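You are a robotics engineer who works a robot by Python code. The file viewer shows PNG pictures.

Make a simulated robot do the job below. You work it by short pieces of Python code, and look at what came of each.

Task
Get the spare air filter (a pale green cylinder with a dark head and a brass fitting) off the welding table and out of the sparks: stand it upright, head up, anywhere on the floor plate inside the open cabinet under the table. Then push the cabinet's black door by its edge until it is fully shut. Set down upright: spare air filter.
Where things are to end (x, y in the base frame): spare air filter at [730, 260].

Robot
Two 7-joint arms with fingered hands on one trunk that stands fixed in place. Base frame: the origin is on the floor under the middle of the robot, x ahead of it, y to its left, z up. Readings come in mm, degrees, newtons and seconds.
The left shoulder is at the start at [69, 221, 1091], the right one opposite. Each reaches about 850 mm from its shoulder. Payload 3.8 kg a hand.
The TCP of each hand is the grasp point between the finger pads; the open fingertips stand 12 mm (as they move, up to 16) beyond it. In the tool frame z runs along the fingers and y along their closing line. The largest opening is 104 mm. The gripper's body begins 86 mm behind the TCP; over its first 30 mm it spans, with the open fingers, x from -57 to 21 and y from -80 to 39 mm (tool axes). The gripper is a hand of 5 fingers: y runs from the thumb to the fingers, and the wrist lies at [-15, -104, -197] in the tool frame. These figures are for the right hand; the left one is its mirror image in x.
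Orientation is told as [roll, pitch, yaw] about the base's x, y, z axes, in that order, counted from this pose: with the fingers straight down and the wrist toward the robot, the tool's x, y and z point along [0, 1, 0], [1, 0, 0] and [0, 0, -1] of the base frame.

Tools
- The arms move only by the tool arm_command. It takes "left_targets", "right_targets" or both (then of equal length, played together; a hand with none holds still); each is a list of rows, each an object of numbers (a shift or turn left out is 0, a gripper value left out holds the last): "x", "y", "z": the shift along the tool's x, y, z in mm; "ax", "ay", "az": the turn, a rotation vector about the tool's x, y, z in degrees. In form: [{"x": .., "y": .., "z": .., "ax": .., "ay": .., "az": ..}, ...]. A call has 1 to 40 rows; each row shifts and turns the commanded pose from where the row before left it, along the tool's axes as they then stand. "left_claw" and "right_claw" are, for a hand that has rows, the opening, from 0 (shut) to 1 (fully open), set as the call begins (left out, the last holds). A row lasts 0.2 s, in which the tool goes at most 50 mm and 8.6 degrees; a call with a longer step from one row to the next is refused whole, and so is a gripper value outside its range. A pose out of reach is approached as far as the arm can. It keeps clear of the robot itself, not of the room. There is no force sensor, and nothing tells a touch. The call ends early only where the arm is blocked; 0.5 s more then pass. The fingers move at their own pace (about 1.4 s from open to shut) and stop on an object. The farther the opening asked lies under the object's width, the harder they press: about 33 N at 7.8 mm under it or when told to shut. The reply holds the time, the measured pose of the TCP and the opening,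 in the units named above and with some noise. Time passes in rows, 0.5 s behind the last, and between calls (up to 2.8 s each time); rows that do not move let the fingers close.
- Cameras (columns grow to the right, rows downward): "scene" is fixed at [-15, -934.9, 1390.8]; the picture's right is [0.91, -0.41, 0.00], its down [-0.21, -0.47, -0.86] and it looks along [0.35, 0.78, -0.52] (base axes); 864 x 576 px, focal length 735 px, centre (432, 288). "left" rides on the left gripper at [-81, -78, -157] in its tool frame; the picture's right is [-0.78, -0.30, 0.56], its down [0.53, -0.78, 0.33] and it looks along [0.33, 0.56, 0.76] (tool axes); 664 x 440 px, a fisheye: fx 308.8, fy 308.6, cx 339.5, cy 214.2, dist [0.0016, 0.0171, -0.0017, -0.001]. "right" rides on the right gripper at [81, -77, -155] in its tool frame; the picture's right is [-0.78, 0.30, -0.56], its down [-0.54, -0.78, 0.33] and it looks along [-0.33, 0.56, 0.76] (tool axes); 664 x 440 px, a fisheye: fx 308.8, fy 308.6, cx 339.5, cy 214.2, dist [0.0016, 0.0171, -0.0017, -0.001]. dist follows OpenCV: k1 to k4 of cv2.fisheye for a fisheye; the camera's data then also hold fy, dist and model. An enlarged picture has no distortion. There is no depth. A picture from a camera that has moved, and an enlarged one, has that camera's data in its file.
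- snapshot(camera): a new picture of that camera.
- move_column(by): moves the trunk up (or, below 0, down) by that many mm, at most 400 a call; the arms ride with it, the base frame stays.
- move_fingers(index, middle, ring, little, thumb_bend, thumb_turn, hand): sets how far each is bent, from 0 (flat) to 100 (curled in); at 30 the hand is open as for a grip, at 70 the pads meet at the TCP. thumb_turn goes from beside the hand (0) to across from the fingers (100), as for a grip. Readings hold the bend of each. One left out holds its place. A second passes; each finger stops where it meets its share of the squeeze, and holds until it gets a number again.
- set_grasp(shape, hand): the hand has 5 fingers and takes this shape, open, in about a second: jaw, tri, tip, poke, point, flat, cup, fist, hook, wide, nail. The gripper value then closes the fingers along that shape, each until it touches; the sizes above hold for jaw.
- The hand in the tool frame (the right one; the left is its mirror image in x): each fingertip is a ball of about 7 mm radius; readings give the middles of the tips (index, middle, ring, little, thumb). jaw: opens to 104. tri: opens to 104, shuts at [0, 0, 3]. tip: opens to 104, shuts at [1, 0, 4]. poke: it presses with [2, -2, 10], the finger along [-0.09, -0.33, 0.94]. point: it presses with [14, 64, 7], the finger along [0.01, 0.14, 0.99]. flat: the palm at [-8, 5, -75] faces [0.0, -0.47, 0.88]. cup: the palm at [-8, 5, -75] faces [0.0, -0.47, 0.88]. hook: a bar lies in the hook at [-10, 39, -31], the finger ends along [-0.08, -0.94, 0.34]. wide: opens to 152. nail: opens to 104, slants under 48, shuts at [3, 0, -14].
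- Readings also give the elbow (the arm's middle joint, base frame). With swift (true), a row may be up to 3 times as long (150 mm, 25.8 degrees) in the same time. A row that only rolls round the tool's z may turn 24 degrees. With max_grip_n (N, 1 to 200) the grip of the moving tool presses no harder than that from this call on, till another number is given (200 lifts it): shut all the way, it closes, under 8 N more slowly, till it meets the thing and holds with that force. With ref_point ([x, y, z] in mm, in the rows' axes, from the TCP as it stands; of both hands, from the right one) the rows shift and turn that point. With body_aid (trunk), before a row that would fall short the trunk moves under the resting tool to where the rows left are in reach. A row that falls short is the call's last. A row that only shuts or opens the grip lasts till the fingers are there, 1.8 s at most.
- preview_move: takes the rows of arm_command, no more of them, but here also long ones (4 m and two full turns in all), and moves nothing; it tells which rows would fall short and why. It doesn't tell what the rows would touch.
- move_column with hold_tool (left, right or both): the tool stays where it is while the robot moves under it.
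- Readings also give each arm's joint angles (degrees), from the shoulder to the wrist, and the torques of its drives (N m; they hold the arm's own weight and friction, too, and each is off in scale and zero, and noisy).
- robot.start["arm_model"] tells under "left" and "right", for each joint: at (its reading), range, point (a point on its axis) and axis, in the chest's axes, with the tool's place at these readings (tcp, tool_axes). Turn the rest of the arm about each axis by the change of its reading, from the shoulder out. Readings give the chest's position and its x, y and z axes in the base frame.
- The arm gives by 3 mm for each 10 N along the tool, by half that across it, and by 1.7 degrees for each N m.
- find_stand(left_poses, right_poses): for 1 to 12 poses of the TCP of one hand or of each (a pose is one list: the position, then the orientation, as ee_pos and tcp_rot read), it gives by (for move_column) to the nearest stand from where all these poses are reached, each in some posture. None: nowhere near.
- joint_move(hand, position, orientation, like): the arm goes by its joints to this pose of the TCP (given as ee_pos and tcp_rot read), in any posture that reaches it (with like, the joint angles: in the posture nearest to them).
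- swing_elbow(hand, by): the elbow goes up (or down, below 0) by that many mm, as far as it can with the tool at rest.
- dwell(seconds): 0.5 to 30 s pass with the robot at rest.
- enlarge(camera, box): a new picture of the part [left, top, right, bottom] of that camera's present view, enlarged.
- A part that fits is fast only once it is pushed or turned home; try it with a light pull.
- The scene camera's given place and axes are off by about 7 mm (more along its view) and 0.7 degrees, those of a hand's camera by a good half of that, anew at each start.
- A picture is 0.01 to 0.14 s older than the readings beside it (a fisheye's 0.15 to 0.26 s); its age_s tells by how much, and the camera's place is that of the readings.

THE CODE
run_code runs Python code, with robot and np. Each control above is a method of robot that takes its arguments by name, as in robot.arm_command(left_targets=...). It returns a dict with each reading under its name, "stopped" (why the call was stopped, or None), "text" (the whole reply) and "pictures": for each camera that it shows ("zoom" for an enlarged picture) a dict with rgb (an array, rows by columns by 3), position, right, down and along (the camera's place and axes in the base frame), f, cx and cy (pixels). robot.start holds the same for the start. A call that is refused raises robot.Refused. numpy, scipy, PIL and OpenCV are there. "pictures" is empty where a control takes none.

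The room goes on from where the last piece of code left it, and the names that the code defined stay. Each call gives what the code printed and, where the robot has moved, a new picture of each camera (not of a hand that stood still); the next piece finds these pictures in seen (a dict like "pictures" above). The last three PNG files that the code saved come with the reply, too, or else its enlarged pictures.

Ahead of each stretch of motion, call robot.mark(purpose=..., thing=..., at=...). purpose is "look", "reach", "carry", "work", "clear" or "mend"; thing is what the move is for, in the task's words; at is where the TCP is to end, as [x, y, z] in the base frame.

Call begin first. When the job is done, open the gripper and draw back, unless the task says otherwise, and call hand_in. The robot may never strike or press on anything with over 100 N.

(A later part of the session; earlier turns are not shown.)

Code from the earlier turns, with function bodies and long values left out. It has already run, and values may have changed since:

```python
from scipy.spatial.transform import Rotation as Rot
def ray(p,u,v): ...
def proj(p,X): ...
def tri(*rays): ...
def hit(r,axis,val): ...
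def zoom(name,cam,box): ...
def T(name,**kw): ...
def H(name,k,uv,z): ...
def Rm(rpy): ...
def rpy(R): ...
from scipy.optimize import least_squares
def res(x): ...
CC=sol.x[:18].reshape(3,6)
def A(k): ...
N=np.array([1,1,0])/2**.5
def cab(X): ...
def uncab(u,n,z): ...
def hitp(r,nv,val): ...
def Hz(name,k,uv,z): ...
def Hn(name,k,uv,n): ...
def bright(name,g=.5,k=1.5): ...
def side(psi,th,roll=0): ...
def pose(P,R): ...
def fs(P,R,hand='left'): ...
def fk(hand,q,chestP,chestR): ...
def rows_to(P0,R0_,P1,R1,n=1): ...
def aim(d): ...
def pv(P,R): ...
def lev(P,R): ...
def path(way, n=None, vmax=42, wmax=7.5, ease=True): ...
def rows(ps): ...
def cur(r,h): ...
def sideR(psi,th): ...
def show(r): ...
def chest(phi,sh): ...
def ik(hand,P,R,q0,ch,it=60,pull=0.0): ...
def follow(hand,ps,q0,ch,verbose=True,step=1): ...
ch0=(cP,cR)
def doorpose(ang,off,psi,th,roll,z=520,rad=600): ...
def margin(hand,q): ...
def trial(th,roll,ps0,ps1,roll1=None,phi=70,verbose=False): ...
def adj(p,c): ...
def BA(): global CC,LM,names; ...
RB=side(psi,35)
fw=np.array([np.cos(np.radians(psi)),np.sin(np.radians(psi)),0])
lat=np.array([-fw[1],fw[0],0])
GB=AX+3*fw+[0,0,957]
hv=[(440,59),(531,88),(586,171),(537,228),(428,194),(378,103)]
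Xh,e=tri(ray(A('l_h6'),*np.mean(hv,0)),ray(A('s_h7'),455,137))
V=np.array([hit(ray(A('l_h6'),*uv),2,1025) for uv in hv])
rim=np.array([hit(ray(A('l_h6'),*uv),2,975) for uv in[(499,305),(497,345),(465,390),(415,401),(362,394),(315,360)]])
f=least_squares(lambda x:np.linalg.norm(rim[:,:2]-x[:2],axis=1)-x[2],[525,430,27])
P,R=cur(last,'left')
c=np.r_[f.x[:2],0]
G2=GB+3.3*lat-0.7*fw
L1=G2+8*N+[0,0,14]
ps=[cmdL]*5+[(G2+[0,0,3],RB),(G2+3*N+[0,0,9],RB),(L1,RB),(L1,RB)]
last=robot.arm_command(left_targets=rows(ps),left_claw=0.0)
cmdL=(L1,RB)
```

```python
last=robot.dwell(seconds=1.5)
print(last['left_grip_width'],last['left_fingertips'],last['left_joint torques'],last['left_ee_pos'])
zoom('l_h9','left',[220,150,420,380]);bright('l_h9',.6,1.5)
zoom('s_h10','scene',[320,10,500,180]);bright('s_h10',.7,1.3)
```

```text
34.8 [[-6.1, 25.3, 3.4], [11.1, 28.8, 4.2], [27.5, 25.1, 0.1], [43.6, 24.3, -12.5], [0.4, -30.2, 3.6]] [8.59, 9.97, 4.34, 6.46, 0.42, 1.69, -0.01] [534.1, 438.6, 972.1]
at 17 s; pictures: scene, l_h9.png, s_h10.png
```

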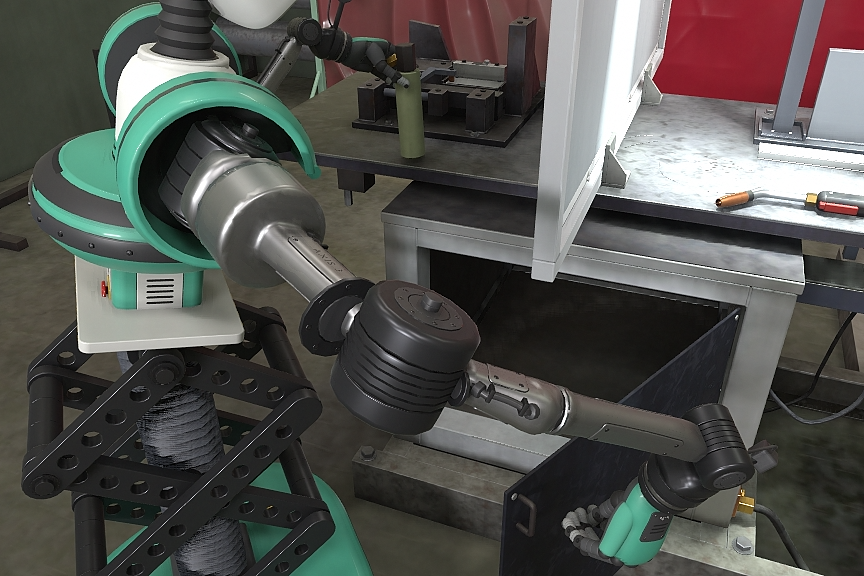

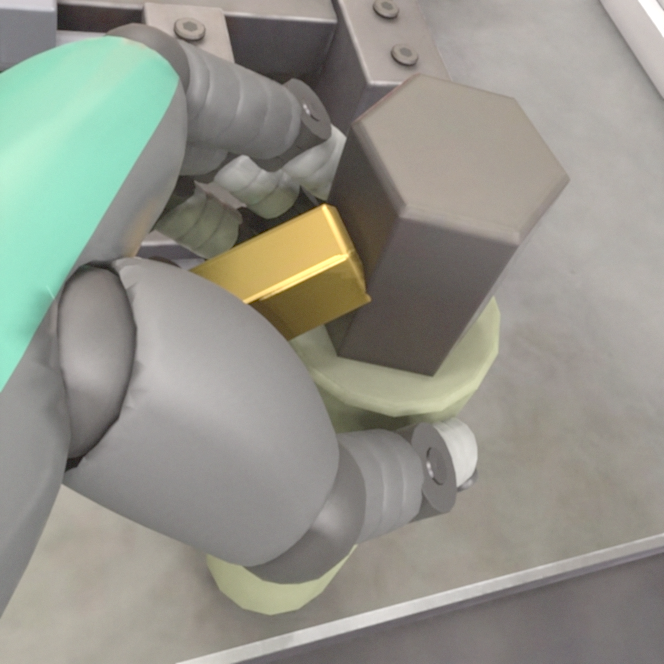

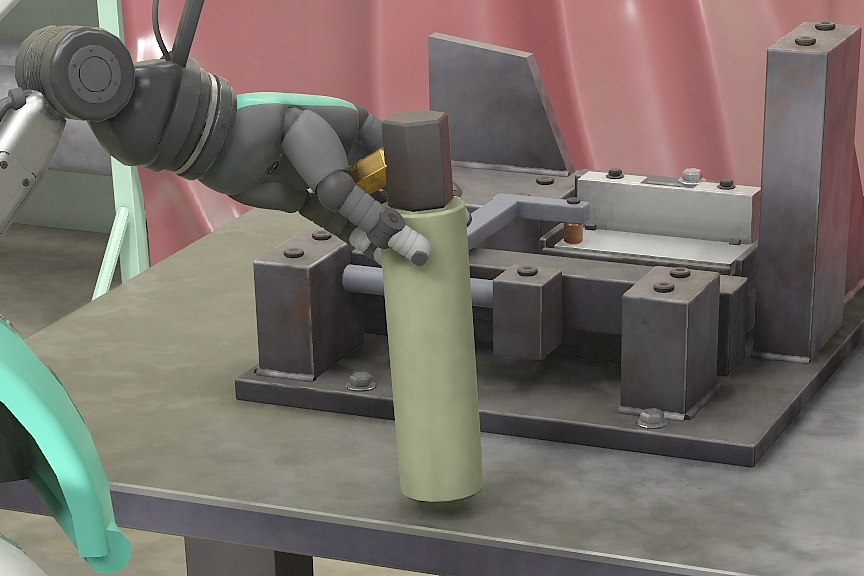

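```python
P,R=cur(last,'left')
hv=[(413,73),(516,97),(569,179),(520,241),(405,217),(352,123)]
Xh,e=tri(ray(A('l_h9'),*np.mean(hv,0)),ray(A('s_h10'),415,118));print('head',Xh,e)
Xb,e=tri(ray(A('l_h9'),281,545),ray(A('s_h10'),441,486));print('bottom',Xb,e)
ax=(Xh-Xb);print(np.linalg.norm(ax),np.degrees(np.arcsin(ax@fw/np.linalg.norm(ax))),np.degrees(np.arcsin(ax@lat/np.linalg.norm(ax))))
tb=R.T@(Xb-P);ta=R.T@ax/np.linalg.norm(ax);print(tb,np.round(ta,3).tolist())
def held(psi):
    R_=side(psi,35);a=R_@ta;v=np.cross(a,[0,0,1.]);return Rot.from_rotvec(v/np.linalg.norm(v)*np.arcsin(np.linalg.norm(v))).as_matrix()@R_
for psi_ in(-20,-15,-10):
    Rp=held(psi_);Pp=np.array([730,260,197.])-Rp@tb;w=Pp+Rp@np.array([15,-104.4,-197.2])
    print(psi_,Pp,rpy(Rp),'wrist',w,cab(w),np.linalg.norm(w-[144,221,907]))
C1=uncab(135,-115,600)
way=[cmdL,(uncab(-40,70,985),held(-42)),(uncab(70,-70,950),held(-35)),(uncab(125,-115,820),held(-28)),(C1,held(-22))]
pc=path(way,vmax=42)
print(len(pc),robot.preview_move(left_targets=rows(pc))['text'][:300])
follow('left',pc,last['left_joint angles'],ch0,step=2)
for P_,R_ in pc: print(cab(P_+R_@tb).round(),end=' ')
```

```text
head [ 529.3  444.7 1037.3] [0.1 0.1]
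bottom [535.2 430.  816.2] [0.2 0.2]
221.65086146793976 -3.6939953133468793 1.7280946829839656
[123.6  -5.8  95.3] [-0.778, 0.032, -0.628]
-20 [733.5 259.6 353.1] [-51.1  -1.8  69.9] wrist [543.5 214.1 461.9] [ 93.9 -13.5 461.9] 598.1141636798412
-15 [733.5 259.9 353.1] [-51.1  -1.8  74.9] wrist [548.2 198.  461.9] [108.6 -21.5 461.9] 601.6693995962206
-10 [733.5 260.2 353.1] [-51.1  -1.8  79.9] wrist [554.3 182.4 461.9] [123.9 -28.2 461.9] 606.5724273910117
19 left hand would fall short: row 5, 6, 7, 8, 9, 10 (row 5: joint 4 at its end (1 is at the shoulder); short by 8.0 mm and 0.0 degrees; another posture of the arm reaches the last pose; with body_aid the robot looks for a place from which the rows are in reach)
left fingertips at the last pose, as now
0 [535. 438. 971.] [ 13.  35.  36. 118.  51. -72.  57.] 0.0 el [ 96. 403. 863.] wr [ 339.  478. 1072.]
2 [518. 400. 981.] [  9.  37.  35. 127.  48. -74.  65.] 0.0 el [ 80. 409. 867.] wr [ 324.  434. 1087.]
4 [500. 325. 983.] [  6.  39.  26. 140.  36. -78.  80.] 0.0 el [ 73. 414. 871.] wr [ 307.  348. 1093.]
6 [490. 248. 970.] [ 10.  40.   8. 144.  19. -84.  96.] 33.1 el [ 89. 413. 871.] wr [ 312.  274. 1069.]
8 [487. 177. 940.] [ 17.  33. -18. 144.  -5. -92. 105.] 34.6 el [118. 374. 846.] wr [ 310.  183. 1034.]
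10 [491. 135. 875.] [ 11.  23. -30. 140. -26. -86. 109.] 0.0 el [ 92. 324. 818.] wr [295. 124. 983.]
12 [495. 119. 799.] [  4.  17. -32. 129. -39. -75. 115.] 0.0 el [ 54. 291. 807.] wr [300.  97. 908.]
14 [497. 115. 721.] [ -1.  12. -31. 117. -48. -65. 124.] 0.0 el [ 31. 267. 805.] wr [304.  86. 830.]
16 [500. 113. 643.] [ -1.   7. -29. 101. -58. -55. 136.] 0.0 el [ 27. 242. 802.] wr [308.  78. 752.]
18 [501. 113. 600.] [ -1.   4. -28.  92. -64. -51. 143.] 0.0 el [ 31. 225. 801.] wr [309.  74. 709.]
[-63. 133. 815.] [-60. 122. 819.] [-55.  97. 825.] [-41.  65. 829.] [-21.  34. 827.] [  2.   3. 821.] [ 26. -27. 813.] [ 52. -56. 802.] [ 77. -81. 784.] [ 96. -97. 753.] [ 110. -109.  719.] [ 120. -116.  682.] [ 123. -117.  643.] [ 126. -118.  604.] [ 128. -118.  565.] [ 130. -118.  526.] [ 131. -118.  487.] [ 132. -117.  458.] [ 132. -117.  444.]
at 17 s; pictures: scene
```

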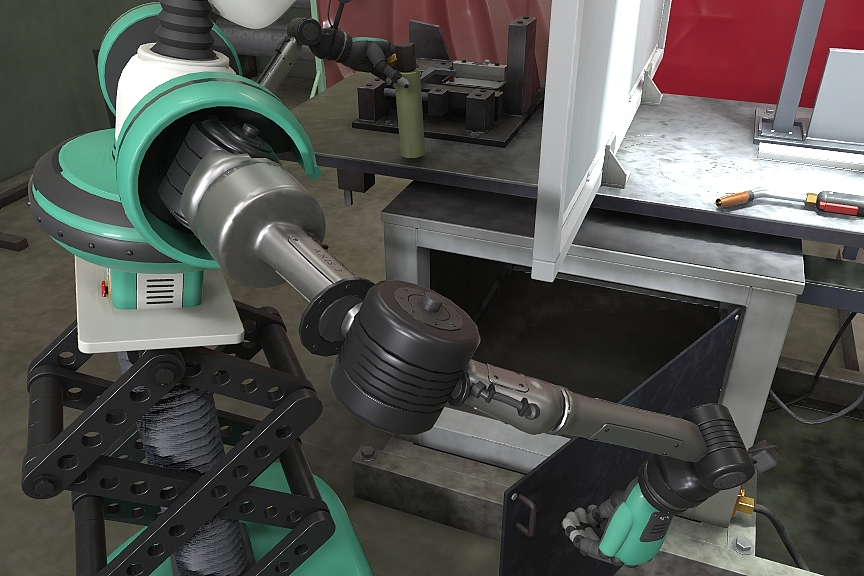

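```python
C1=uncab(180,-110,620)
way=[cmdL,(np.array([545,365,985.]),held(-42)),(np.array([548,190,965.]),held(-40)),(uncab(170,-105,860),held(-38)),(C1,held(-36))]
pc=path(way,vmax=42)
print(len(pc),C1,robot.preview_move(left_targets=rows(pc))['text'][:300])
q=follow('left',pc,last['left_joint angles'],ch0,step=2)
for P_,R_ in pc: print(cab(P_+R_@tb).round(),end=' ')
print()
for phi in(45,80):
    q1=q
    for f in np.linspace(0,1,6):
        q1,e,pts=ik('left',C1-[0,0,185*f],held(-36),q1,chest(12+(phi-12)*f,(69+75*f,1092-185*f)),it=16,pull=.1)
    print(phi,q1.round(),e,pts[3])
    Rp=held(-12);Pp=np.array([730,260,197.])-Rp@tb
    pi_=path([(C1-[0,0,185],held(-36)),(uncab(195,40,395),held(-20)),(Pp+[0,0,15],Rp),(Pp,Rp)])
    follow('left',pi_,q1,chest(phi,(144,907)),step=2)
```

```text
19 [536.1  84.9 620. ] every row is in reach
left fingertips at the last pose, as now bent (base frame): [[556.0, 103.0, 624.0], [549.0, 112.0, 611.0], [536.0, 118.0, 600.0], [520.0, 127.0, 596.0], [519.0, 60.0, 618.0]]
0 [535. 438. 971.] [ 13.  35.  36. 118.  51. -72.  57.] 0.0 el [ 96. 403. 863.] wr [ 339.  478. 1072.]
2 [542. 396. 982.] [ 13.  38.  29. 123.  45. -73.  67.] 0.0 el [ 99. 414. 873.] wr [ 348.  430. 1087.]
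4 [546. 318. 983.] [ 17.  41.  15. 132.  33. -77.  82.] 0.0 el [115. 420. 881.] wr [ 354.  343. 1094.]
6 [548. 239. 975.] [ 24.  40.  -2. 136.  20. -82.  94.] 0.0 el [143. 408. 878.] wr [ 354.  262. 1085.]
8 [546. 164. 953.] [ 29.  33. -19. 137.   4. -87. 101.] 0.0 el [169. 370. 859.] wr [ 352.  185. 1061.]
10 [536. 110. 897.] [ 23.  25. -30. 134. -13. -84. 105.] 0.0 el [149. 330. 831.] wr [ 341.  128. 1006.]
12 [533.  92. 821.] [ 15.  21. -33. 126. -24. -73. 110.] 0.0 el [107. 310. 815.] wr [338. 106. 930.]
14 [533.  87. 742.] [  8.  17. -33. 116. -33. -60. 115.] 0.0 el [ 75. 292. 807.] wr [338.  99. 851.]
16 [535.  85. 663.] [  5.  12. -31. 102. -43. -48. 123.] 0.0 el [ 60. 266. 802.] wr [340.  95. 772.]
18 [536.  85. 620.] [  4.   7. -27.  93. -51. -41. 128.] 0.0 el [ 56. 243. 799.] wr [341.  94. 729.]
[-63. 133. 815.] [-54. 127. 819.] [-35. 112. 826.] [-10.  88. 829.] [ 16.  62. 827.] [ 45.  35. 824.] [ 74.   7. 819.] [103. -21. 811.] [128. -48. 797.] [146. -73. 772.] [159. -94. 741.] [ 167. -106.  705.] [ 169. -109.  665.] [ 171. -111.  626.] [ 173. -112.  586.] [ 174. -112.  547.] [ 175. -112.  507.] [ 176. -112.  478.] [ 177. -111.  464.] 
45 [ 21.   2. -22. 103. -60. -35. 126.] 8.09749674318434e-05 [ 48.5 218.4 629.5]
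0 [536.  85. 435.] [ 21.   2. -22. 103. -60. -35. 126.] 0.0 el [ 48. 218. 629.] wr [341.  94. 544.]
2 [570. 111. 423.] [ 26.   0. -19.  97. -60. -36. 129.] 0.0 el [ 77. 212. 621.] wr [375. 104. 532.]
4 [630. 161. 403.] [ 38.  -2. -14.  84. -62. -37. 135.] 0.0 el [136. 205. 614.] wr [438. 126. 511.]
6 [688. 214. 387.] [ 50.  -2.  -9.  68. -65. -37. 142.] 0.0 el [201. 208. 619.] wr [502. 156. 496.]
8 [734. 260. 367.] [ 64.  -0.  -7.  46. -72. -34. 155.] 0.0 el [268. 216. 641.] wr [552. 189. 476.]
9 [734. 260. 353.] [ 67.   0.  -9.  39. -77. -34. 163.] 0.0 el [281. 217. 648.] wr [552. 189. 462.]
80 [ 55.  -0. -21. 103. -61. -33. 124.] 9.049030902590213e-05 [ 44.8 208.2 631.1]
0 [536.  85. 435.] [ 55.   0. -21. 103. -61. -33. 125.] 0.0 el [ 46. 211. 631.] wr [341.  94. 544.]
2 [570. 111. 423.] [ 61.  -1. -18.  97. -61. -35. 128.] 0.0 el [ 76. 208. 622.] wr [375. 104. 532.]
4 [630. 161. 403.] [ 73.  -2. -14.  84. -63. -37. 135.] 0.0 el [135. 203. 614.] wr [438. 126. 511.]
6 [688. 214. 387.] [ 85.  -2.  -9.  68. -65. -37. 142.] 0.0 el [201. 207. 619.] wr [502. 156. 496.]
8 [734. 260. 367.] [ 99.  -0.  -7.  46. -73. -34. 155.] 0.0 el [268. 216. 641.] wr [552. 189. 476.]
9 [734. 260. 353.] [102.  -0.  -9.  39. -77. -34. 163.] 0.0 el [281. 216. 648.] wr [552. 189. 462.]
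at 17 s; pictures: scene
```

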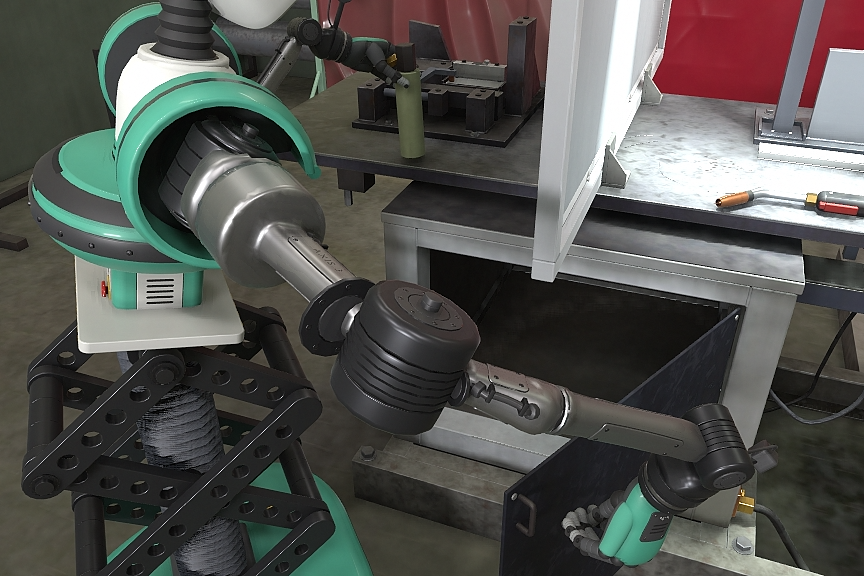

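```python
robot.mark(purpose='carry',thing='spare air filter',at=[733,260,353])
last=robot.arm_command(left_targets=rows(pc))
cmdL=pc[-1]
show(last)
zoom('l_h10','left',[220,150,420,380]);bright('l_h10',.6,1.5)
```

```text
None
time_s: 21.4
left_ee_pos: [533.9, 86.0, 621.0]
left_tcp_rot: [-50.9, -2.0, 53.6]
left_grip_width: 35.3
left_shape: jaw
left_bend: [56.0, 53.0, 56.0, 59.0, 55.0, 100.0]
left_fingertips: [[-5.5, 26.1, 4.4], [9.6, 28.4, 4.0], [27.5, 25.1, 0.1], [43.6, 24.3, -12.5], [0.4, -30.2, 3.6]]
left_joint angles: [10.7, 17.7, -39.3, 93.6, -45.9, -48.9, 137.6]
left_joint torques: [7.94, -0.8, 2.13, 9.47, -1.36, 0.4, -0.05]
left_elbow: [87.6, 294.9, 808.8]
right_ee_pos: [399.8, -451.9, 701.5]
right_tcp_rot: [-30.0, 54.5, -115.8]
right_grip_width: 0.0
right_shape: jaw
right_bend: [72.0, 72.0, 71.0, 71.0, 80.0, 100.0]
right_fingertips: [[6.2, -1.6, 2.8], [-13.8, 0.7, 2.4], [-26.3, 3.1, 0.0], [-43.0, 5.0, -11.6], [-2.6, 8.8, -2.5]]
right_joint angles: [69.1, 76.0, -84.5, 69.4, -68.6, 82.4, -99.7]
right_joint torques: [9.87, 7.35, 5.2, -1.02, 0.28, 0.26, 0.14]
right_elbow: [153.4, -495.6, 1039.2]
left joints allow a turn about the tool's z of: [210.0, -110.0]
trunk travel left (down, up): [-175.0, 281.0]
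chest position: [30.7, -0.3, 1099.3]
chest axes: [[0.9785, 0.0, -0.2063], [0.0, 1.0, 0.0], [0.2063, 0.0, 0.9785]]
at 21 s; pictures: scene, left, l_h10.png
```

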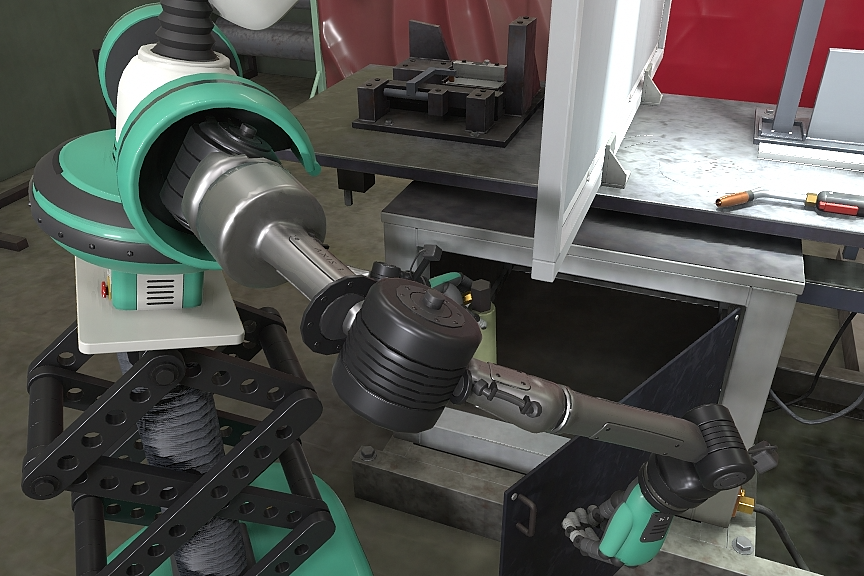

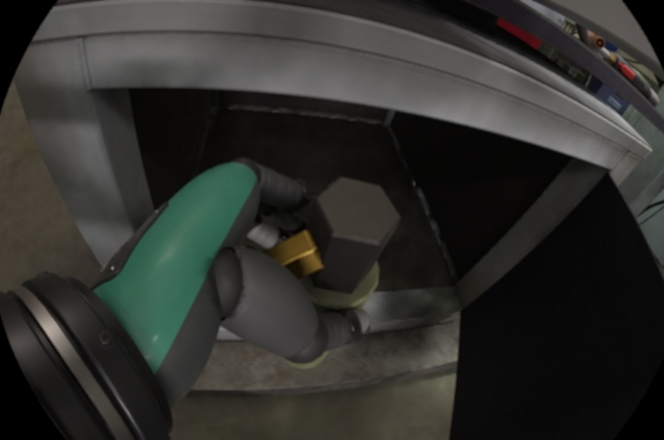

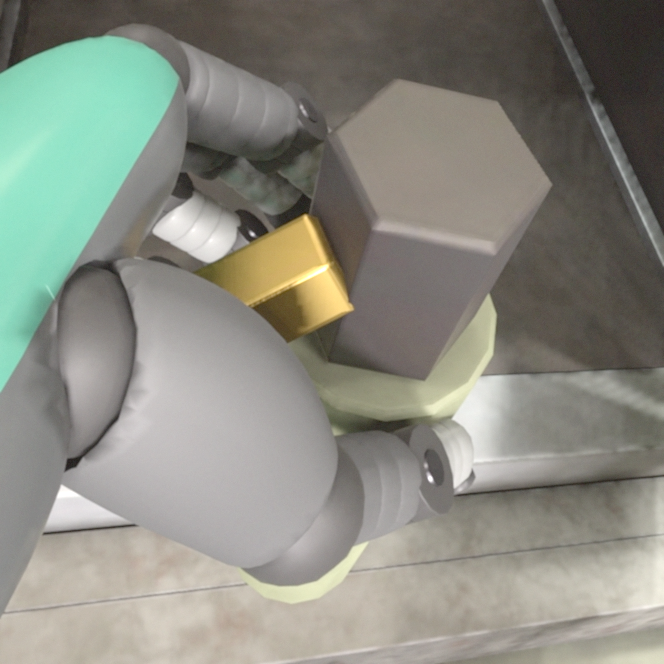

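```python
robot.mark(purpose='carry',thing='spare air filter',at=[733,260,353])
last=robot.move_column(by=-100)
show(last)
```

```text
None
time_s: 23.2
left_ee_pos: [535.0, 86.1, 522.9]
left_tcp_rot: [-50.9, -1.9, 54.1]
left_grip_width: 35.4
left_shape: jaw
left_bend: [56.0, 54.0, 56.0, 59.0, 55.0, 100.0]
left_fingertips: [[-5.5, 26.1, 4.4], [11.2, 27.9, 5.1], [26.3, 24.7, 0.1], [43.6, 24.3, -12.5], [-1.0, -29.7, 2.5]]
left_joint angles: [12.3, 19.6, -38.4, 104.0, -48.0, -52.5, 135.6]
left_joint torques: [6.37, -1.39, 1.79, 8.92, -1.42, 0.61, 0.05]
left_elbow: [90.5, 301.0, 690.1]
right_ee_pos: [399.6, -451.8, 600.9]
right_tcp_rot: [-30.0, 54.6, -115.7]
right_grip_width: 0.0
right_shape: jaw
right_bend: [72.0, 72.0, 71.0, 71.0, 80.0, 100.0]
right_fingertips: [[6.2, -1.6, 2.8], [-13.8, 0.7, 2.4], [-26.3, 3.1, 0.0], [-43.0, 5.0, -11.6], [-2.6, 8.8, -2.5]]
right_joint angles: [48.9, 85.0, -54.1, 81.5, -70.5, 82.2, -97.4]
right_joint torques: [8.2, 12.41, 5.49, -0.96, 0.2, 0.28, 0.09]
right_elbow: [151.0, -514.0, 937.4]
trunk travel left (down, up): [-75.0, 381.0]
chest position: [74.5, 0.6, 987.6]
chest axes: [[0.9319, 0.0, -0.3626], [0.0, 1.0, 0.0], [0.3626, 0.0, 0.9319]]
at 23 s; pictures: scene, right, left
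```

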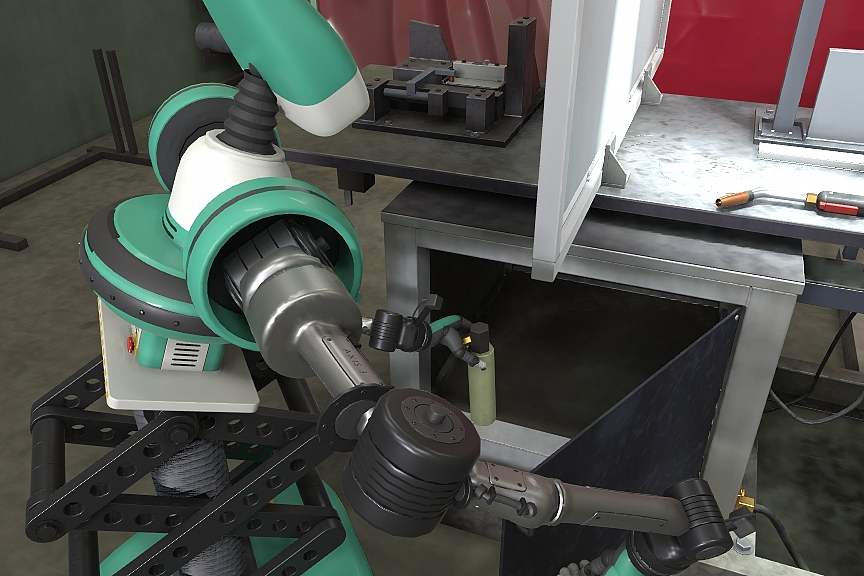

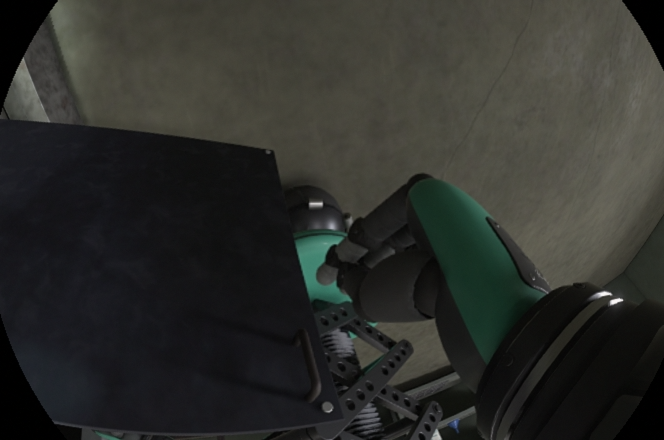

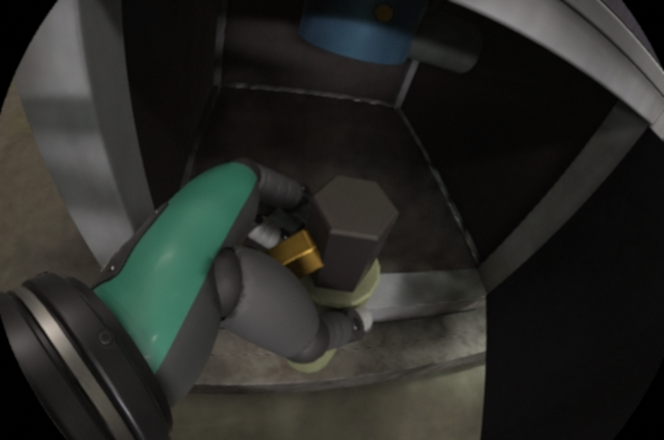

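```python
Lprev=seen['left']
last=robot.move_column(by=-70)
show(last)
zoom('l_h11','left',[220,150,420,380]);bright('l_h11',.6,1.5)
zoom('s_h11','scene',[420,320,570,470]);bright('s_h11',.7,1.3)
```

```text
None
time_s: 24.6
left_ee_pos: [536.7, 85.6, 454.1]
left_tcp_rot: [-50.9, -1.8, 54.0]
left_grip_width: 35.3
left_shape: jaw
left_bend: [56.0, 54.0, 56.0, 59.0, 55.0, 100.0]
left_fingertips: [[-5.5, 26.1, 4.4], [11.2, 27.9, 5.1], [27.1, 26.5, -1.1], [43.6, 24.3, -12.5], [0.4, -30.1, 2.5]]
left_joint angles: [13.7, 21.0, -37.3, 114.0, -49.5, -55.1, 132.4]
left_joint torques: [4.61, -1.17, 1.34, 9.33, -1.4, 0.66, 0.02]
left_elbow: [94.9, 309.8, 603.3]
right_ee_pos: [398.9, -451.6, 532.6]
right_tcp_rot: [-30.1, 54.4, -115.7]
right_grip_width: 0.0
right_shape: jaw
right_bend: [72.0, 72.0, 71.0, 71.0, 80.0, 100.0]
right_fingertips: [[6.2, -1.6, 2.8], [-13.8, 0.7, 2.4], [-26.3, 3.1, 0.0], [-43.0, 5.0, -11.6], [-2.6, 8.8, -2.5]]
right_joint angles: [32.9, 98.8, -38.1, 91.5, -59.6, 74.5, -100.2]
right_joint torques: [6.41, 14.4, 5.21, -2.05, 0.2, 0.33, 0.17]
right_elbow: [172.3, -512.9, 904.4]
trunk travel left (down, up): [-5.0, 451.0]
chest position: [115.3, -0.5, 895.4]
chest axes: [[0.8652, 0.0, -0.5014], [0.0, 1.0, 0.0], [0.5014, 0.0, 0.8652]]
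at 25 s; pictures: scene, right, left, l_h11.png, s_h11.png
```

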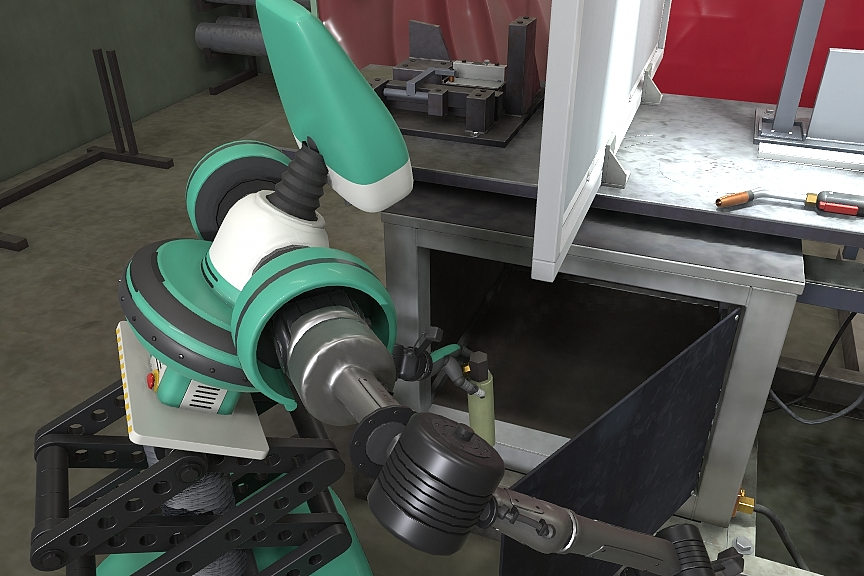

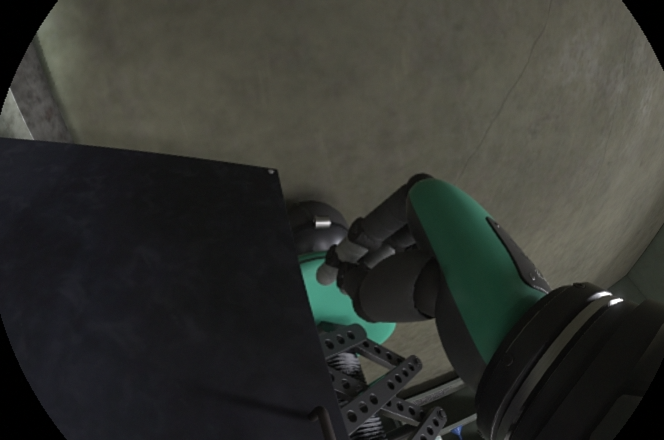

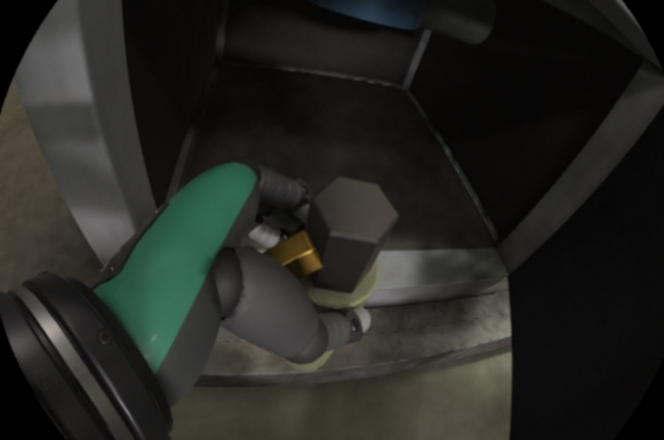

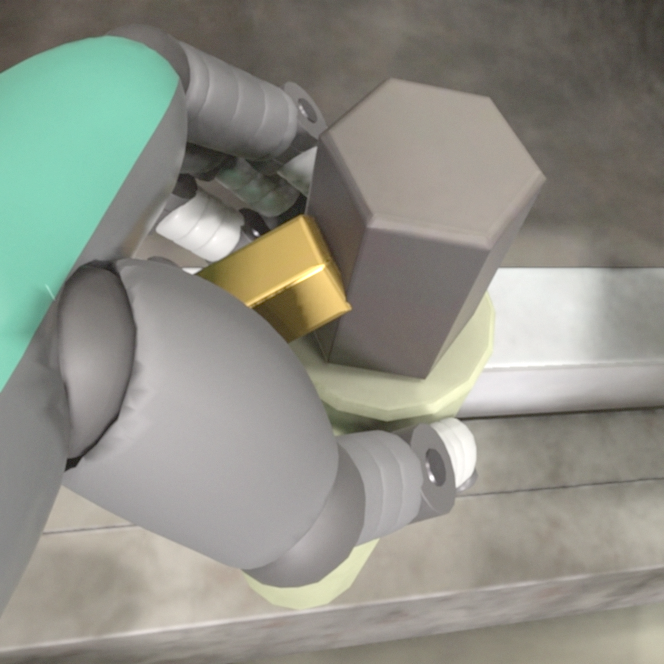

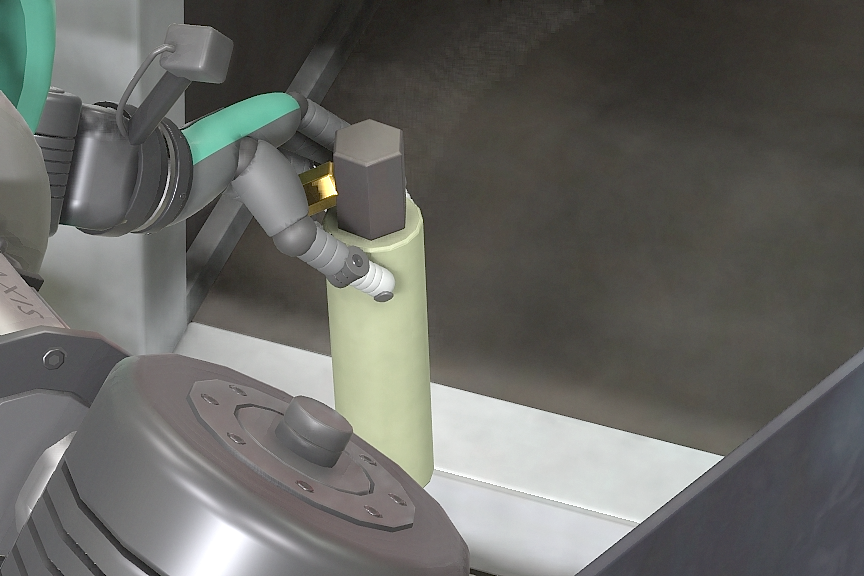

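```python
P,R=cur(last,'left')
hv=[(392,79),(490,96),(545,180),(489,249),(368,227),(320,137)]
Xh,e=tri(ray(A('l_h11'),*np.mean(hv,0)),ray(A('s_h11'),369,142));print('head',Xh,e)
Xb,e=tri(ray(A('l_h11'),303,535),ray(A('s_h11'),386,474));print('bottom',Xb,e)
ax=(Xh-Xb);f_=np.array([np.cos(np.radians(-36)),np.sin(np.radians(-36)),0]);l_=np.array([-f_[1],f_[0],0])
print(np.linalg.norm(ax),np.degrees(np.arcsin(ax@f_/np.linalg.norm(ax))),np.degrees(np.arcsin(ax@l_/np.linalg.norm(ax))))
print('old',tb,ta.round(3).tolist())
ta=R.T@ax/np.linalg.norm(ax);tb=R.T@(Xh-P)-223*ta;print(tb,np.round(ta,3).tolist(),R.T@(Xh-P))
La=adj(Lprev,CC[2]);Lb=adj(seen['left'],CC[2])
for nm,a,b in[('drive end',(468,71),(480,43)),('blue bottom',(404,63),(412,28)),('back L',(222,86),(224,62)),('back R',(399,108),(407,88))]:
    X,e=tri(ray(La,*a),ray(Lb,*b));print(nm,cab(X),e)
for nm,uv in[('sill back',(495,267)),('sill back',(660,267)),('sill front',(470,372)),('sill front',(660,366))]: Hz(nm,'l_h11',uv,197)
ch=(np.array(last['chest position']),np.array(last['chest axes']).T)
print(fk('left',last['left_joint angles'],*ch)[2])
```

```text
head [530.   92.3 515.4] [0.5 0.5]
bottom [543.9  85.6 285.6] [0.2 0.2]
230.25661308843024 -3.7843082904847964 -0.6955660886007703
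old [123.6  -5.8  95.3] [-0.778, 0.032, -0.628]
[121.8  -0.9 105.9] [-0.733, 0.019, -0.68] [-41.6   3.4 -45.8]
drive end [532.  344.6 537.7] [2.2 2.2]
blue bottom [361.4 301.8 527.2] [5. 5.]
back L [ 27.4 550.8 312.3] [0.7 0.7]
back R [519.4 541.  316.5] [1. 1.]
sill back [796.  102.3 197. ] cab [351.6  86.1 197. ]
sill back [892.1   7.5 197. ] cab [486.4  87.  197. ]
sill front [713.9  73.4 197. ] cab [313.9   7.6 197. ]
sill front [810.6 -24.2 197. ] cab [451.3   7.  197. ]
[[149.7 151.5 875.7]
 [149.7 220.5 875.7]
 [126.6 251.8 797.2]
 [ 93.6 308.4 601.3]
 [173.4 241.8 568.6]
 [340.3  94.  561.7]
 [387.8 101.4 535.1]]
at 25 s; pictures: none, as the robot has not moved
```

```python
cmdL=(np.array([536.1,84.9,453.]),cmdL[1])
Sh=np.array([149.7,220.5,875.7])
def clearance(W,sw):
    d=W-Sh;L=np.linalg.norm(d);d/=L;a=(293**2-329**2+L*L)/(2*L);h=np.sqrt(max(293**2-a*a,0))
    e1=np.array([0,0,-1.])+d[2]*d;e1/=np.linalg.norm(e1);e2=np.cross(e1,d);e2*=np.sign(e2[1])
    E=Sh+a*d+h*(np.cos(np.radians(sw))*e1+np.sin(np.radians(sw))*e2)
    pts=np.array([cab(E+(W-E)*t) for t in np.linspace(0,1,30)])
    dp=np.hypot(np.maximum(0,np.maximum(pts[:,0],-81-pts[:,0])),np.maximum(0,-pts[:,1])).min()
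    dt=np.hypot(np.maximum(0,-7-pts[:,1]),np.maximum(0,672-pts[:,2])).min()
    return round(dp),round(dt)
for psi_ in(-20,-14):
    Rp=held(psi_);Pp=np.array([730,260,197.])-Rp@tb;W=Pp+Rp@np.array([15,-104.4,-197.2])
    print(psi_,Pp,rpy(Rp),cab(W),np.linalg.norm(W-Sh),[(sw,clearance(W,sw)) for sw in(0,30,60,90)])
    pin=path([cmdL,(uncab(195,20,400),held(psi_-6)),(Pp+[0,0,16],Rp)],vmax=38)
    print(len(pin),robot.preview_move(left_targets=rows(pin)+rows_to(Pp+[0,0,16],Rp,Pp-[0,0,8],Rp))['text'][:150])
    print([cab(P_+R_@tb).round().tolist() for P_,R_ in pin])
    follow('left',pin,last['left_joint angles'],ch,step=4)
```

```text
-20 [734.2 256.1 358.3] [-47.1  -1.1  69.9] [103.7 -10.9 479.5] 564.9662710268598 [(0, (79, 169)), (30, (63, 149)), (60, (46, 101)), (90, (33, 51))]
11 every row is in reach
left fingertips at the last pose, as now bent (base frame): [[748.0, 279.0, 349.0], [738.0, 285.0, 338.0], [725.0, 288.0, 329.0]
[[185.0, -105.0, 292.0], [186.0, -95.0, 286.0], [187.0, -73.0, 275.0], [188.0, -44.0, 262.0], [188.0, -14.0, 250.0], [189.0, 17.0, 240.0], [190.0, 49.0, 231.0], [192.0, 81.0, 224.0], [193.0, 114.0, 218.0], [193.0, 139.0, 214.0], [193.0, 151.0, 213.0]]
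0 [536.  85. 453.] [ 12.  18. -35. 114. -50. -53. 130.] 0.0 el [ 85. 297. 600.] wr [341.  94. 562.]
4 [611. 143. 411.] [ 20.   8. -23.  98. -46. -47. 124.] 0.0 el [124. 251. 585.] wr [423. 124. 530.]
8 [708. 230. 379.] [ 37.   5. -12.  74. -44. -39. 124.] 0.0 el [213. 240. 590.] wr [525. 188. 501.]
10 [734. 256. 374.] [ 42.   4.  -8.  65. -45. -35. 124.] 0.0 el [240. 238. 597.] wr [552. 209. 495.]
-14 [734.6 256.6 358.3] [-47.1  -1.1  75.9] [121.1 -19.3 479.5] 570.1409012168988 [(0, (94, 171)), (30, (76, 150)), (60, (57, 102)), (90, (43, 56))]
11 every row is in reach
left fingertips at the last pose, as now bent (base frame): [[746.0, 281.0, 350.0], [736.0, 286.0, 338.0], [722.0, 288.0, 329.0]
[[185.0, -105.0, 292.0], [186.0, -95.0, 286.0], [187.0, -73.0, 275.0], [188.0, -44.0, 262.0], [188.0, -14.0, 250.0], [189.0, 16.0, 240.0], [191.0, 48.0, 231.0], [192.0, 81.0, 224.0], [193.0, 114.0, 218.0], [193.0, 139.0, 214.0], [193.0, 151.0, 213.0]]
0 [536.  85. 453.] [ 12.  18. -35. 114. -50. -53. 130.] 0.0 el [ 85. 297. 600.] wr [341.  94. 562.]
4 [611. 143. 411.] [ 20.   5. -23.  97. -51. -51. 128.] 0.0 el [127. 236. 584.] wr [425. 108. 530.]
8 [709. 231. 379.] [ 38.   3. -13.  72. -50. -44. 131.] 0.0 el [220. 229. 591.] wr [531. 169. 501.]
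10 [735. 257. 374.] [ 44.   3.  -9.  63. -51. -41. 132.] 0.0 el [248. 229. 599.] wr [559. 191. 495.]
at 25 s; pictures: scene
```

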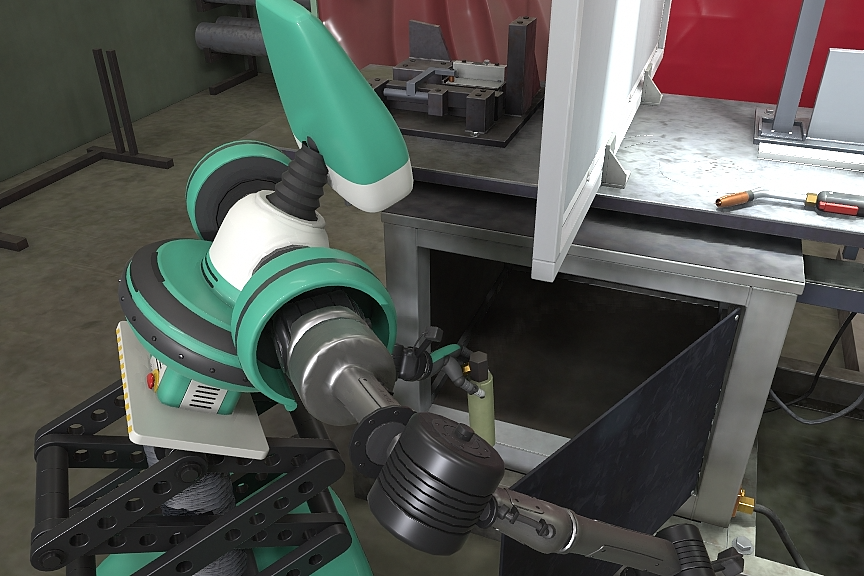

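```python
psi_=-10
Rp=held(psi_);Pp=np.array([730,260,197.])-Rp@tb
pin=path([cmdL,(uncab(197,20,405),held(psi_-8)),(Pp+[0,0,18],Rp)],vmax=38)
pvw=robot.preview_move(left_targets=rows(pin)+rows_to(Pp+[0,0,18],Rp,Pp-[0,0,8],Rp))['text'];print(pvw[:100]);assert pvw.startswith('every')
robot.mark(purpose='carry',thing='spare air filter',at=[float(v) for v in Pp])
last=robot.arm_command(left_targets=rows(pin));cmdL=pin[-1];print(cmdL[0])
show(last)
zoom('l_h12','left',[220,150,420,380]);bright('l_h12',.5,1.8)
zoom('s_h12','scene',[440,290,600,430]);bright('s_h12',.6,1.5)
```

```text
every row is in reach
left fingertips at the last pose, as now bent (base frame): [[745.0, 282.0, 35
[734.8 256.9 376.3]
None
time_s: 27.1
left_ee_pos: [734.7, 258.4, 375.2]
left_tcp_rot: [-47.0, -0.9, 79.7]
left_grip_width: 34.8
left_shape: jaw
left_bend: [56.0, 54.0, 56.0, 59.0, 55.0, 100.0]
left_fingertips: [[-7.2, 25.2, 3.7], [11.0, 29.2, 4.3], [28.1, 26.2, 0.1], [43.6, 24.3, -12.5], [2.1, -30.9, 2.9]]
left_joint angles: [48.1, 11.2, -25.9, 62.4, -42.4, -51.5, 143.6]
left_joint torques: [13.86, 0.35, 2.05, 8.49, -1.27, 0.11, -0.07]
left_elbow: [265.1, 264.2, 611.6]
right_ee_pos: [398.5, -451.0, 529.6]
right_tcp_rot: [-30.4, 54.3, -115.9]
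right_grip_width: 0.0
right_shape: jaw
right_bend: [72.0, 72.0, 71.0, 71.0, 80.0, 100.0]
right_fingertips: [[6.2, -1.6, 2.8], [-13.8, 0.7, 2.4], [-26.3, 3.1, 0.0], [-43.0, 5.0, -11.6], [-2.6, 8.8, -2.5]]
right_joint angles: [32.9, 98.6, -38.1, 91.3, -59.7, 74.5, -100.2]
right_joint torques: [6.63, 13.98, 5.15, -1.86, 0.26, 0.31, 0.11]
right_elbow: [171.9, -511.1, 902.6]
left joints allow a turn about the tool's z of: [210.0, -190.0]
trunk travel left (down, up): [-5.0, 451.0]
chest position: [116.7, 0.1, 896.5]
chest axes: [[0.8642, -0.0001, -0.5031], [0.0, 1.0, -0.0002], [0.5031, 0.0002, 0.8642]]
at 27 s; pictures: scene, left, l_h12.png, s_h12.png
```

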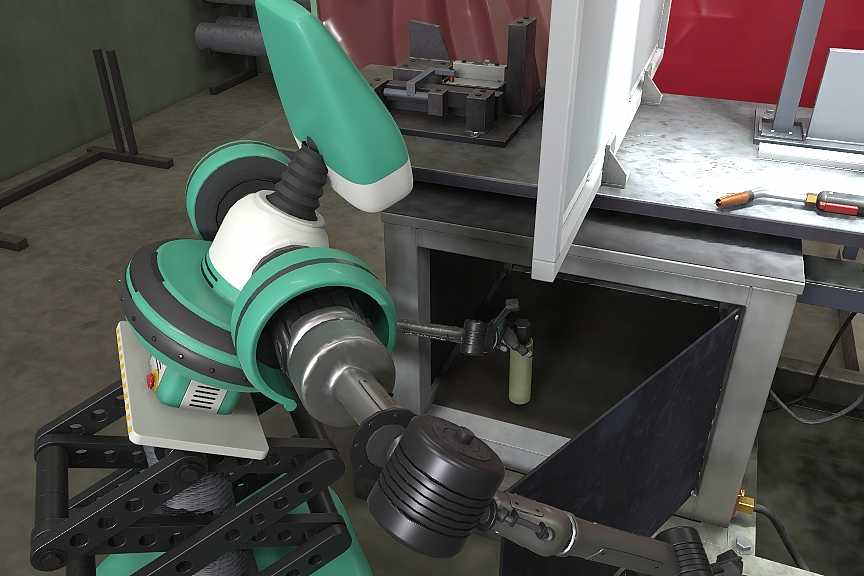

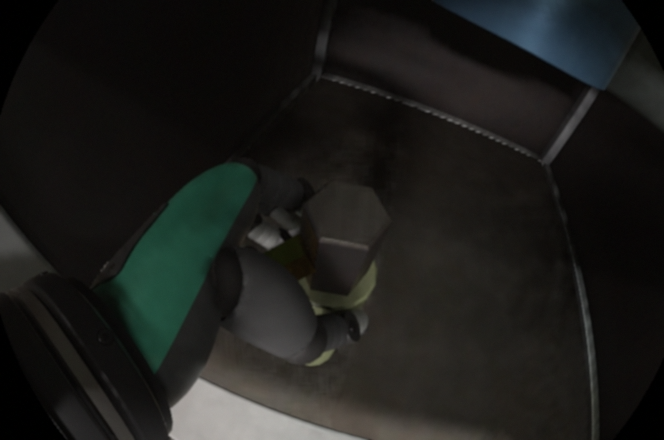

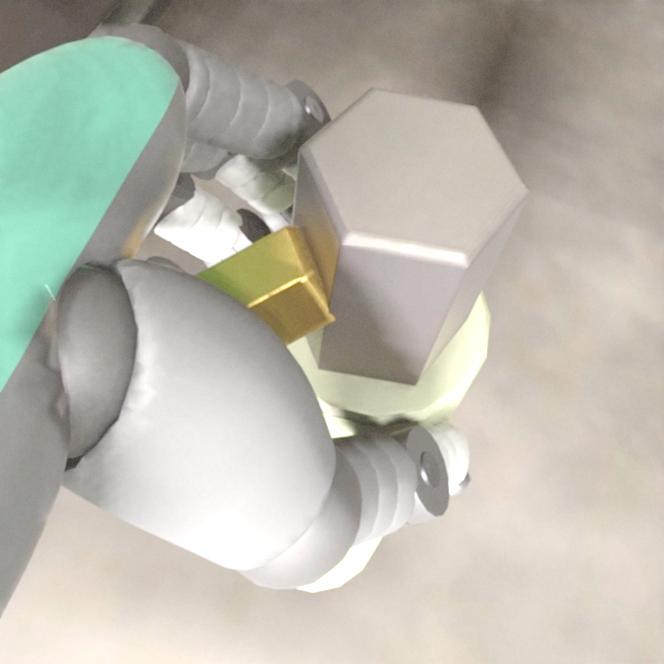

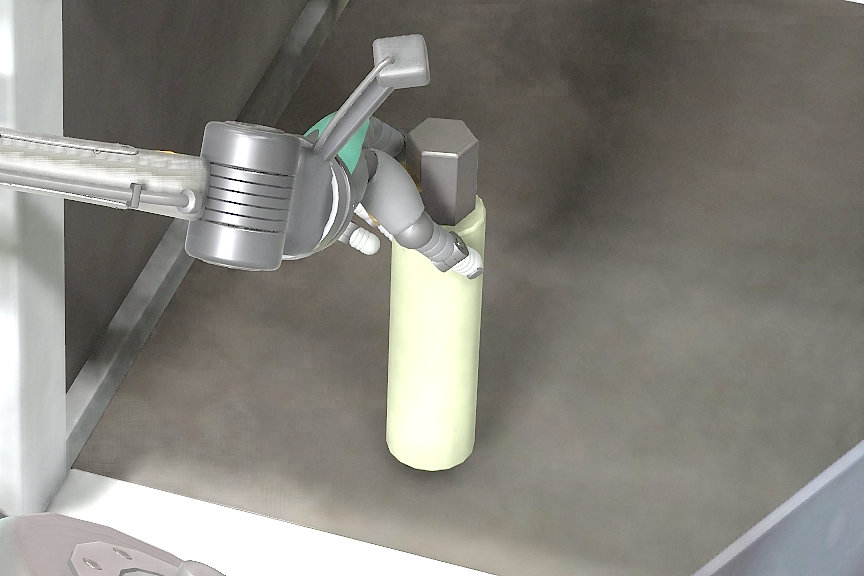

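```python
P,R=cur(last,'left')
hv=[(372,88),(474,104),(529,192),(466,262),(343,240),(298,148)]
Xh,e=tri(ray(A('l_h12'),*np.mean(hv,0)),ray(A('s_h12'),443,137));print('head',Xh,e)
Xb,e=tri(ray(A('l_h12'),312,518),ray(A('s_h12'),430,440));print('bottom',Xb,e)
ax=(Xh-Xb);print(ax,np.linalg.norm(ax),np.degrees(np.arctan2(ax[:2],ax[2])))
o,d=ray(A('s_h12'),430,440);b=(Xh-o)@d;disc=np.sqrt(223**2-np.linalg.norm(Xh-o)**2+b*b);print('by length',o+d*(b+disc),o+d*(b-disc))
print(R.T@(Xh-P))
Lc=adj(seen['left'],CC[2])
for nm,a,b,c_ in[('back L',(222,86),(224,62),(322,77)),('back R',(399,108),(407,88),(543,163))]:
    X,e=tri(ray(La,*a),ray(Lb,*b),ray(Lc,*c_));print(nm,cab(X),e)
for uv in[(205,380),(270,410),(350,435)]: print('sill back',cab(hit(ray(Lc,*uv),2,197)))
for uv in[(72,469),(490,574)]: Hz('sill back scene','s_h12',uv,197)
```

```text
head [731.7 264.5 430.3] [0.8 0.8]
bottom [736.6 263.  211. ] [1. 1.]
[ -4.9   1.5 219.3] 219.33705603008278 [-1.3  0.4]
by length [739.9 266.2 207.5] [619.5  74.8 396. ]
[-37.5   6.3 -40.5]
back L [  9.  712.4 236.8] [ 4.6 10.   8. ]
back R [604.2 711.9 237.2] [ 7.8 12.2 14.5]
sill back [106.6  74.7 197. ]
sill back [181.9  73.6 197. ]
sill back [268.9  75.2 197. ]
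sill back scene [538.2 340.5 197. ] cab [  0.8  72.2 197. ]
sill back scene [719.8 160.1 197. ] cab [256.8  73.  197. ]
at 27 s; pictures: none, as the robot has not moved
```

```python
P0=cmdL[0];Rp=cmdL[1]
ps=[cmdL]+[(P0+np.array(d_),Rp) for d_ in[(-3,-1.5,-4),(-5.5,-3,-8),(-5.5,-3,-11),(-4,-3,-13.5)]]
robot.mark(purpose='carry',thing='spare air filter',at=[float(v) for v in ps[-1][0]])
last=robot.arm_command(left_targets=rows(ps));cmdL=ps[-1];print(cmdL[0])
show(last)
zoom('l_h13','left',[220,150,420,380]);bright('l_h13',.5,1.5)
zoom('s_h13','scene',[440,290,600,430]);bright('s_h13',.6,1.5)
```

```text
[730.8 253.9 362.8]
None
time_s: 28.2
left_ee_pos: [730.7, 255.5, 361.0]
left_tcp_rot: [-47.1, -1.1, 79.9]
left_grip_width: 34.8
left_shape: jaw
left_bend: [56.0, 54.0, 56.0, 59.0, 55.0, 100.0]
left_fingertips: [[-7.2, 25.2, 3.7], [12.3, 29.1, 4.4], [28.1, 26.2, 0.1], [43.6, 24.3, -12.5], [0.4, -29.5, 3.0]]
left_joint angles: [48.3, 10.2, -26.5, 59.2, -44.8, -50.2, 146.7]
left_joint torques: [13.39, 0.59, 1.87, 8.14, -1.28, 0.04, -0.02]
left_elbow: [267.9, 259.1, 612.3]
right_ee_pos: [398.5, -450.9, 529.4]
right_tcp_rot: [-30.4, 54.3, -115.9]
right_grip_width: 0.0
right_shape: jaw
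right_bend: [72.0, 72.0, 71.0, 71.0, 80.0, 100.0]
right_fingertips: [[6.2, -1.6, 2.8], [-13.8, 0.7, 2.4], [-26.3, 3.1, 0.0], [-43.0, 5.0, -11.6], [-2.6, 8.8, -2.5]]
right_joint angles: [32.9, 98.6, -38.1, 91.3, -59.7, 74.5, -100.2]
right_joint torques: [6.89, 14.81, 5.11, -1.65, 0.28, 0.28, 0.12]
right_elbow: [171.9, -511.1, 902.6]
left joints allow a turn about the tool's z of: [210.0, -190.0]
trunk travel left (down, up): [-5.0, 451.0]
chest position: [116.8, 0.0, 896.5]
chest axes: [[0.8642, 0.0, -0.5032], [0.0, 1.0, -0.0001], [0.5032, 0.0001, 0.8642]]
at 28 s; pictures: scene, left, l_h13.png, s_h13.png
```

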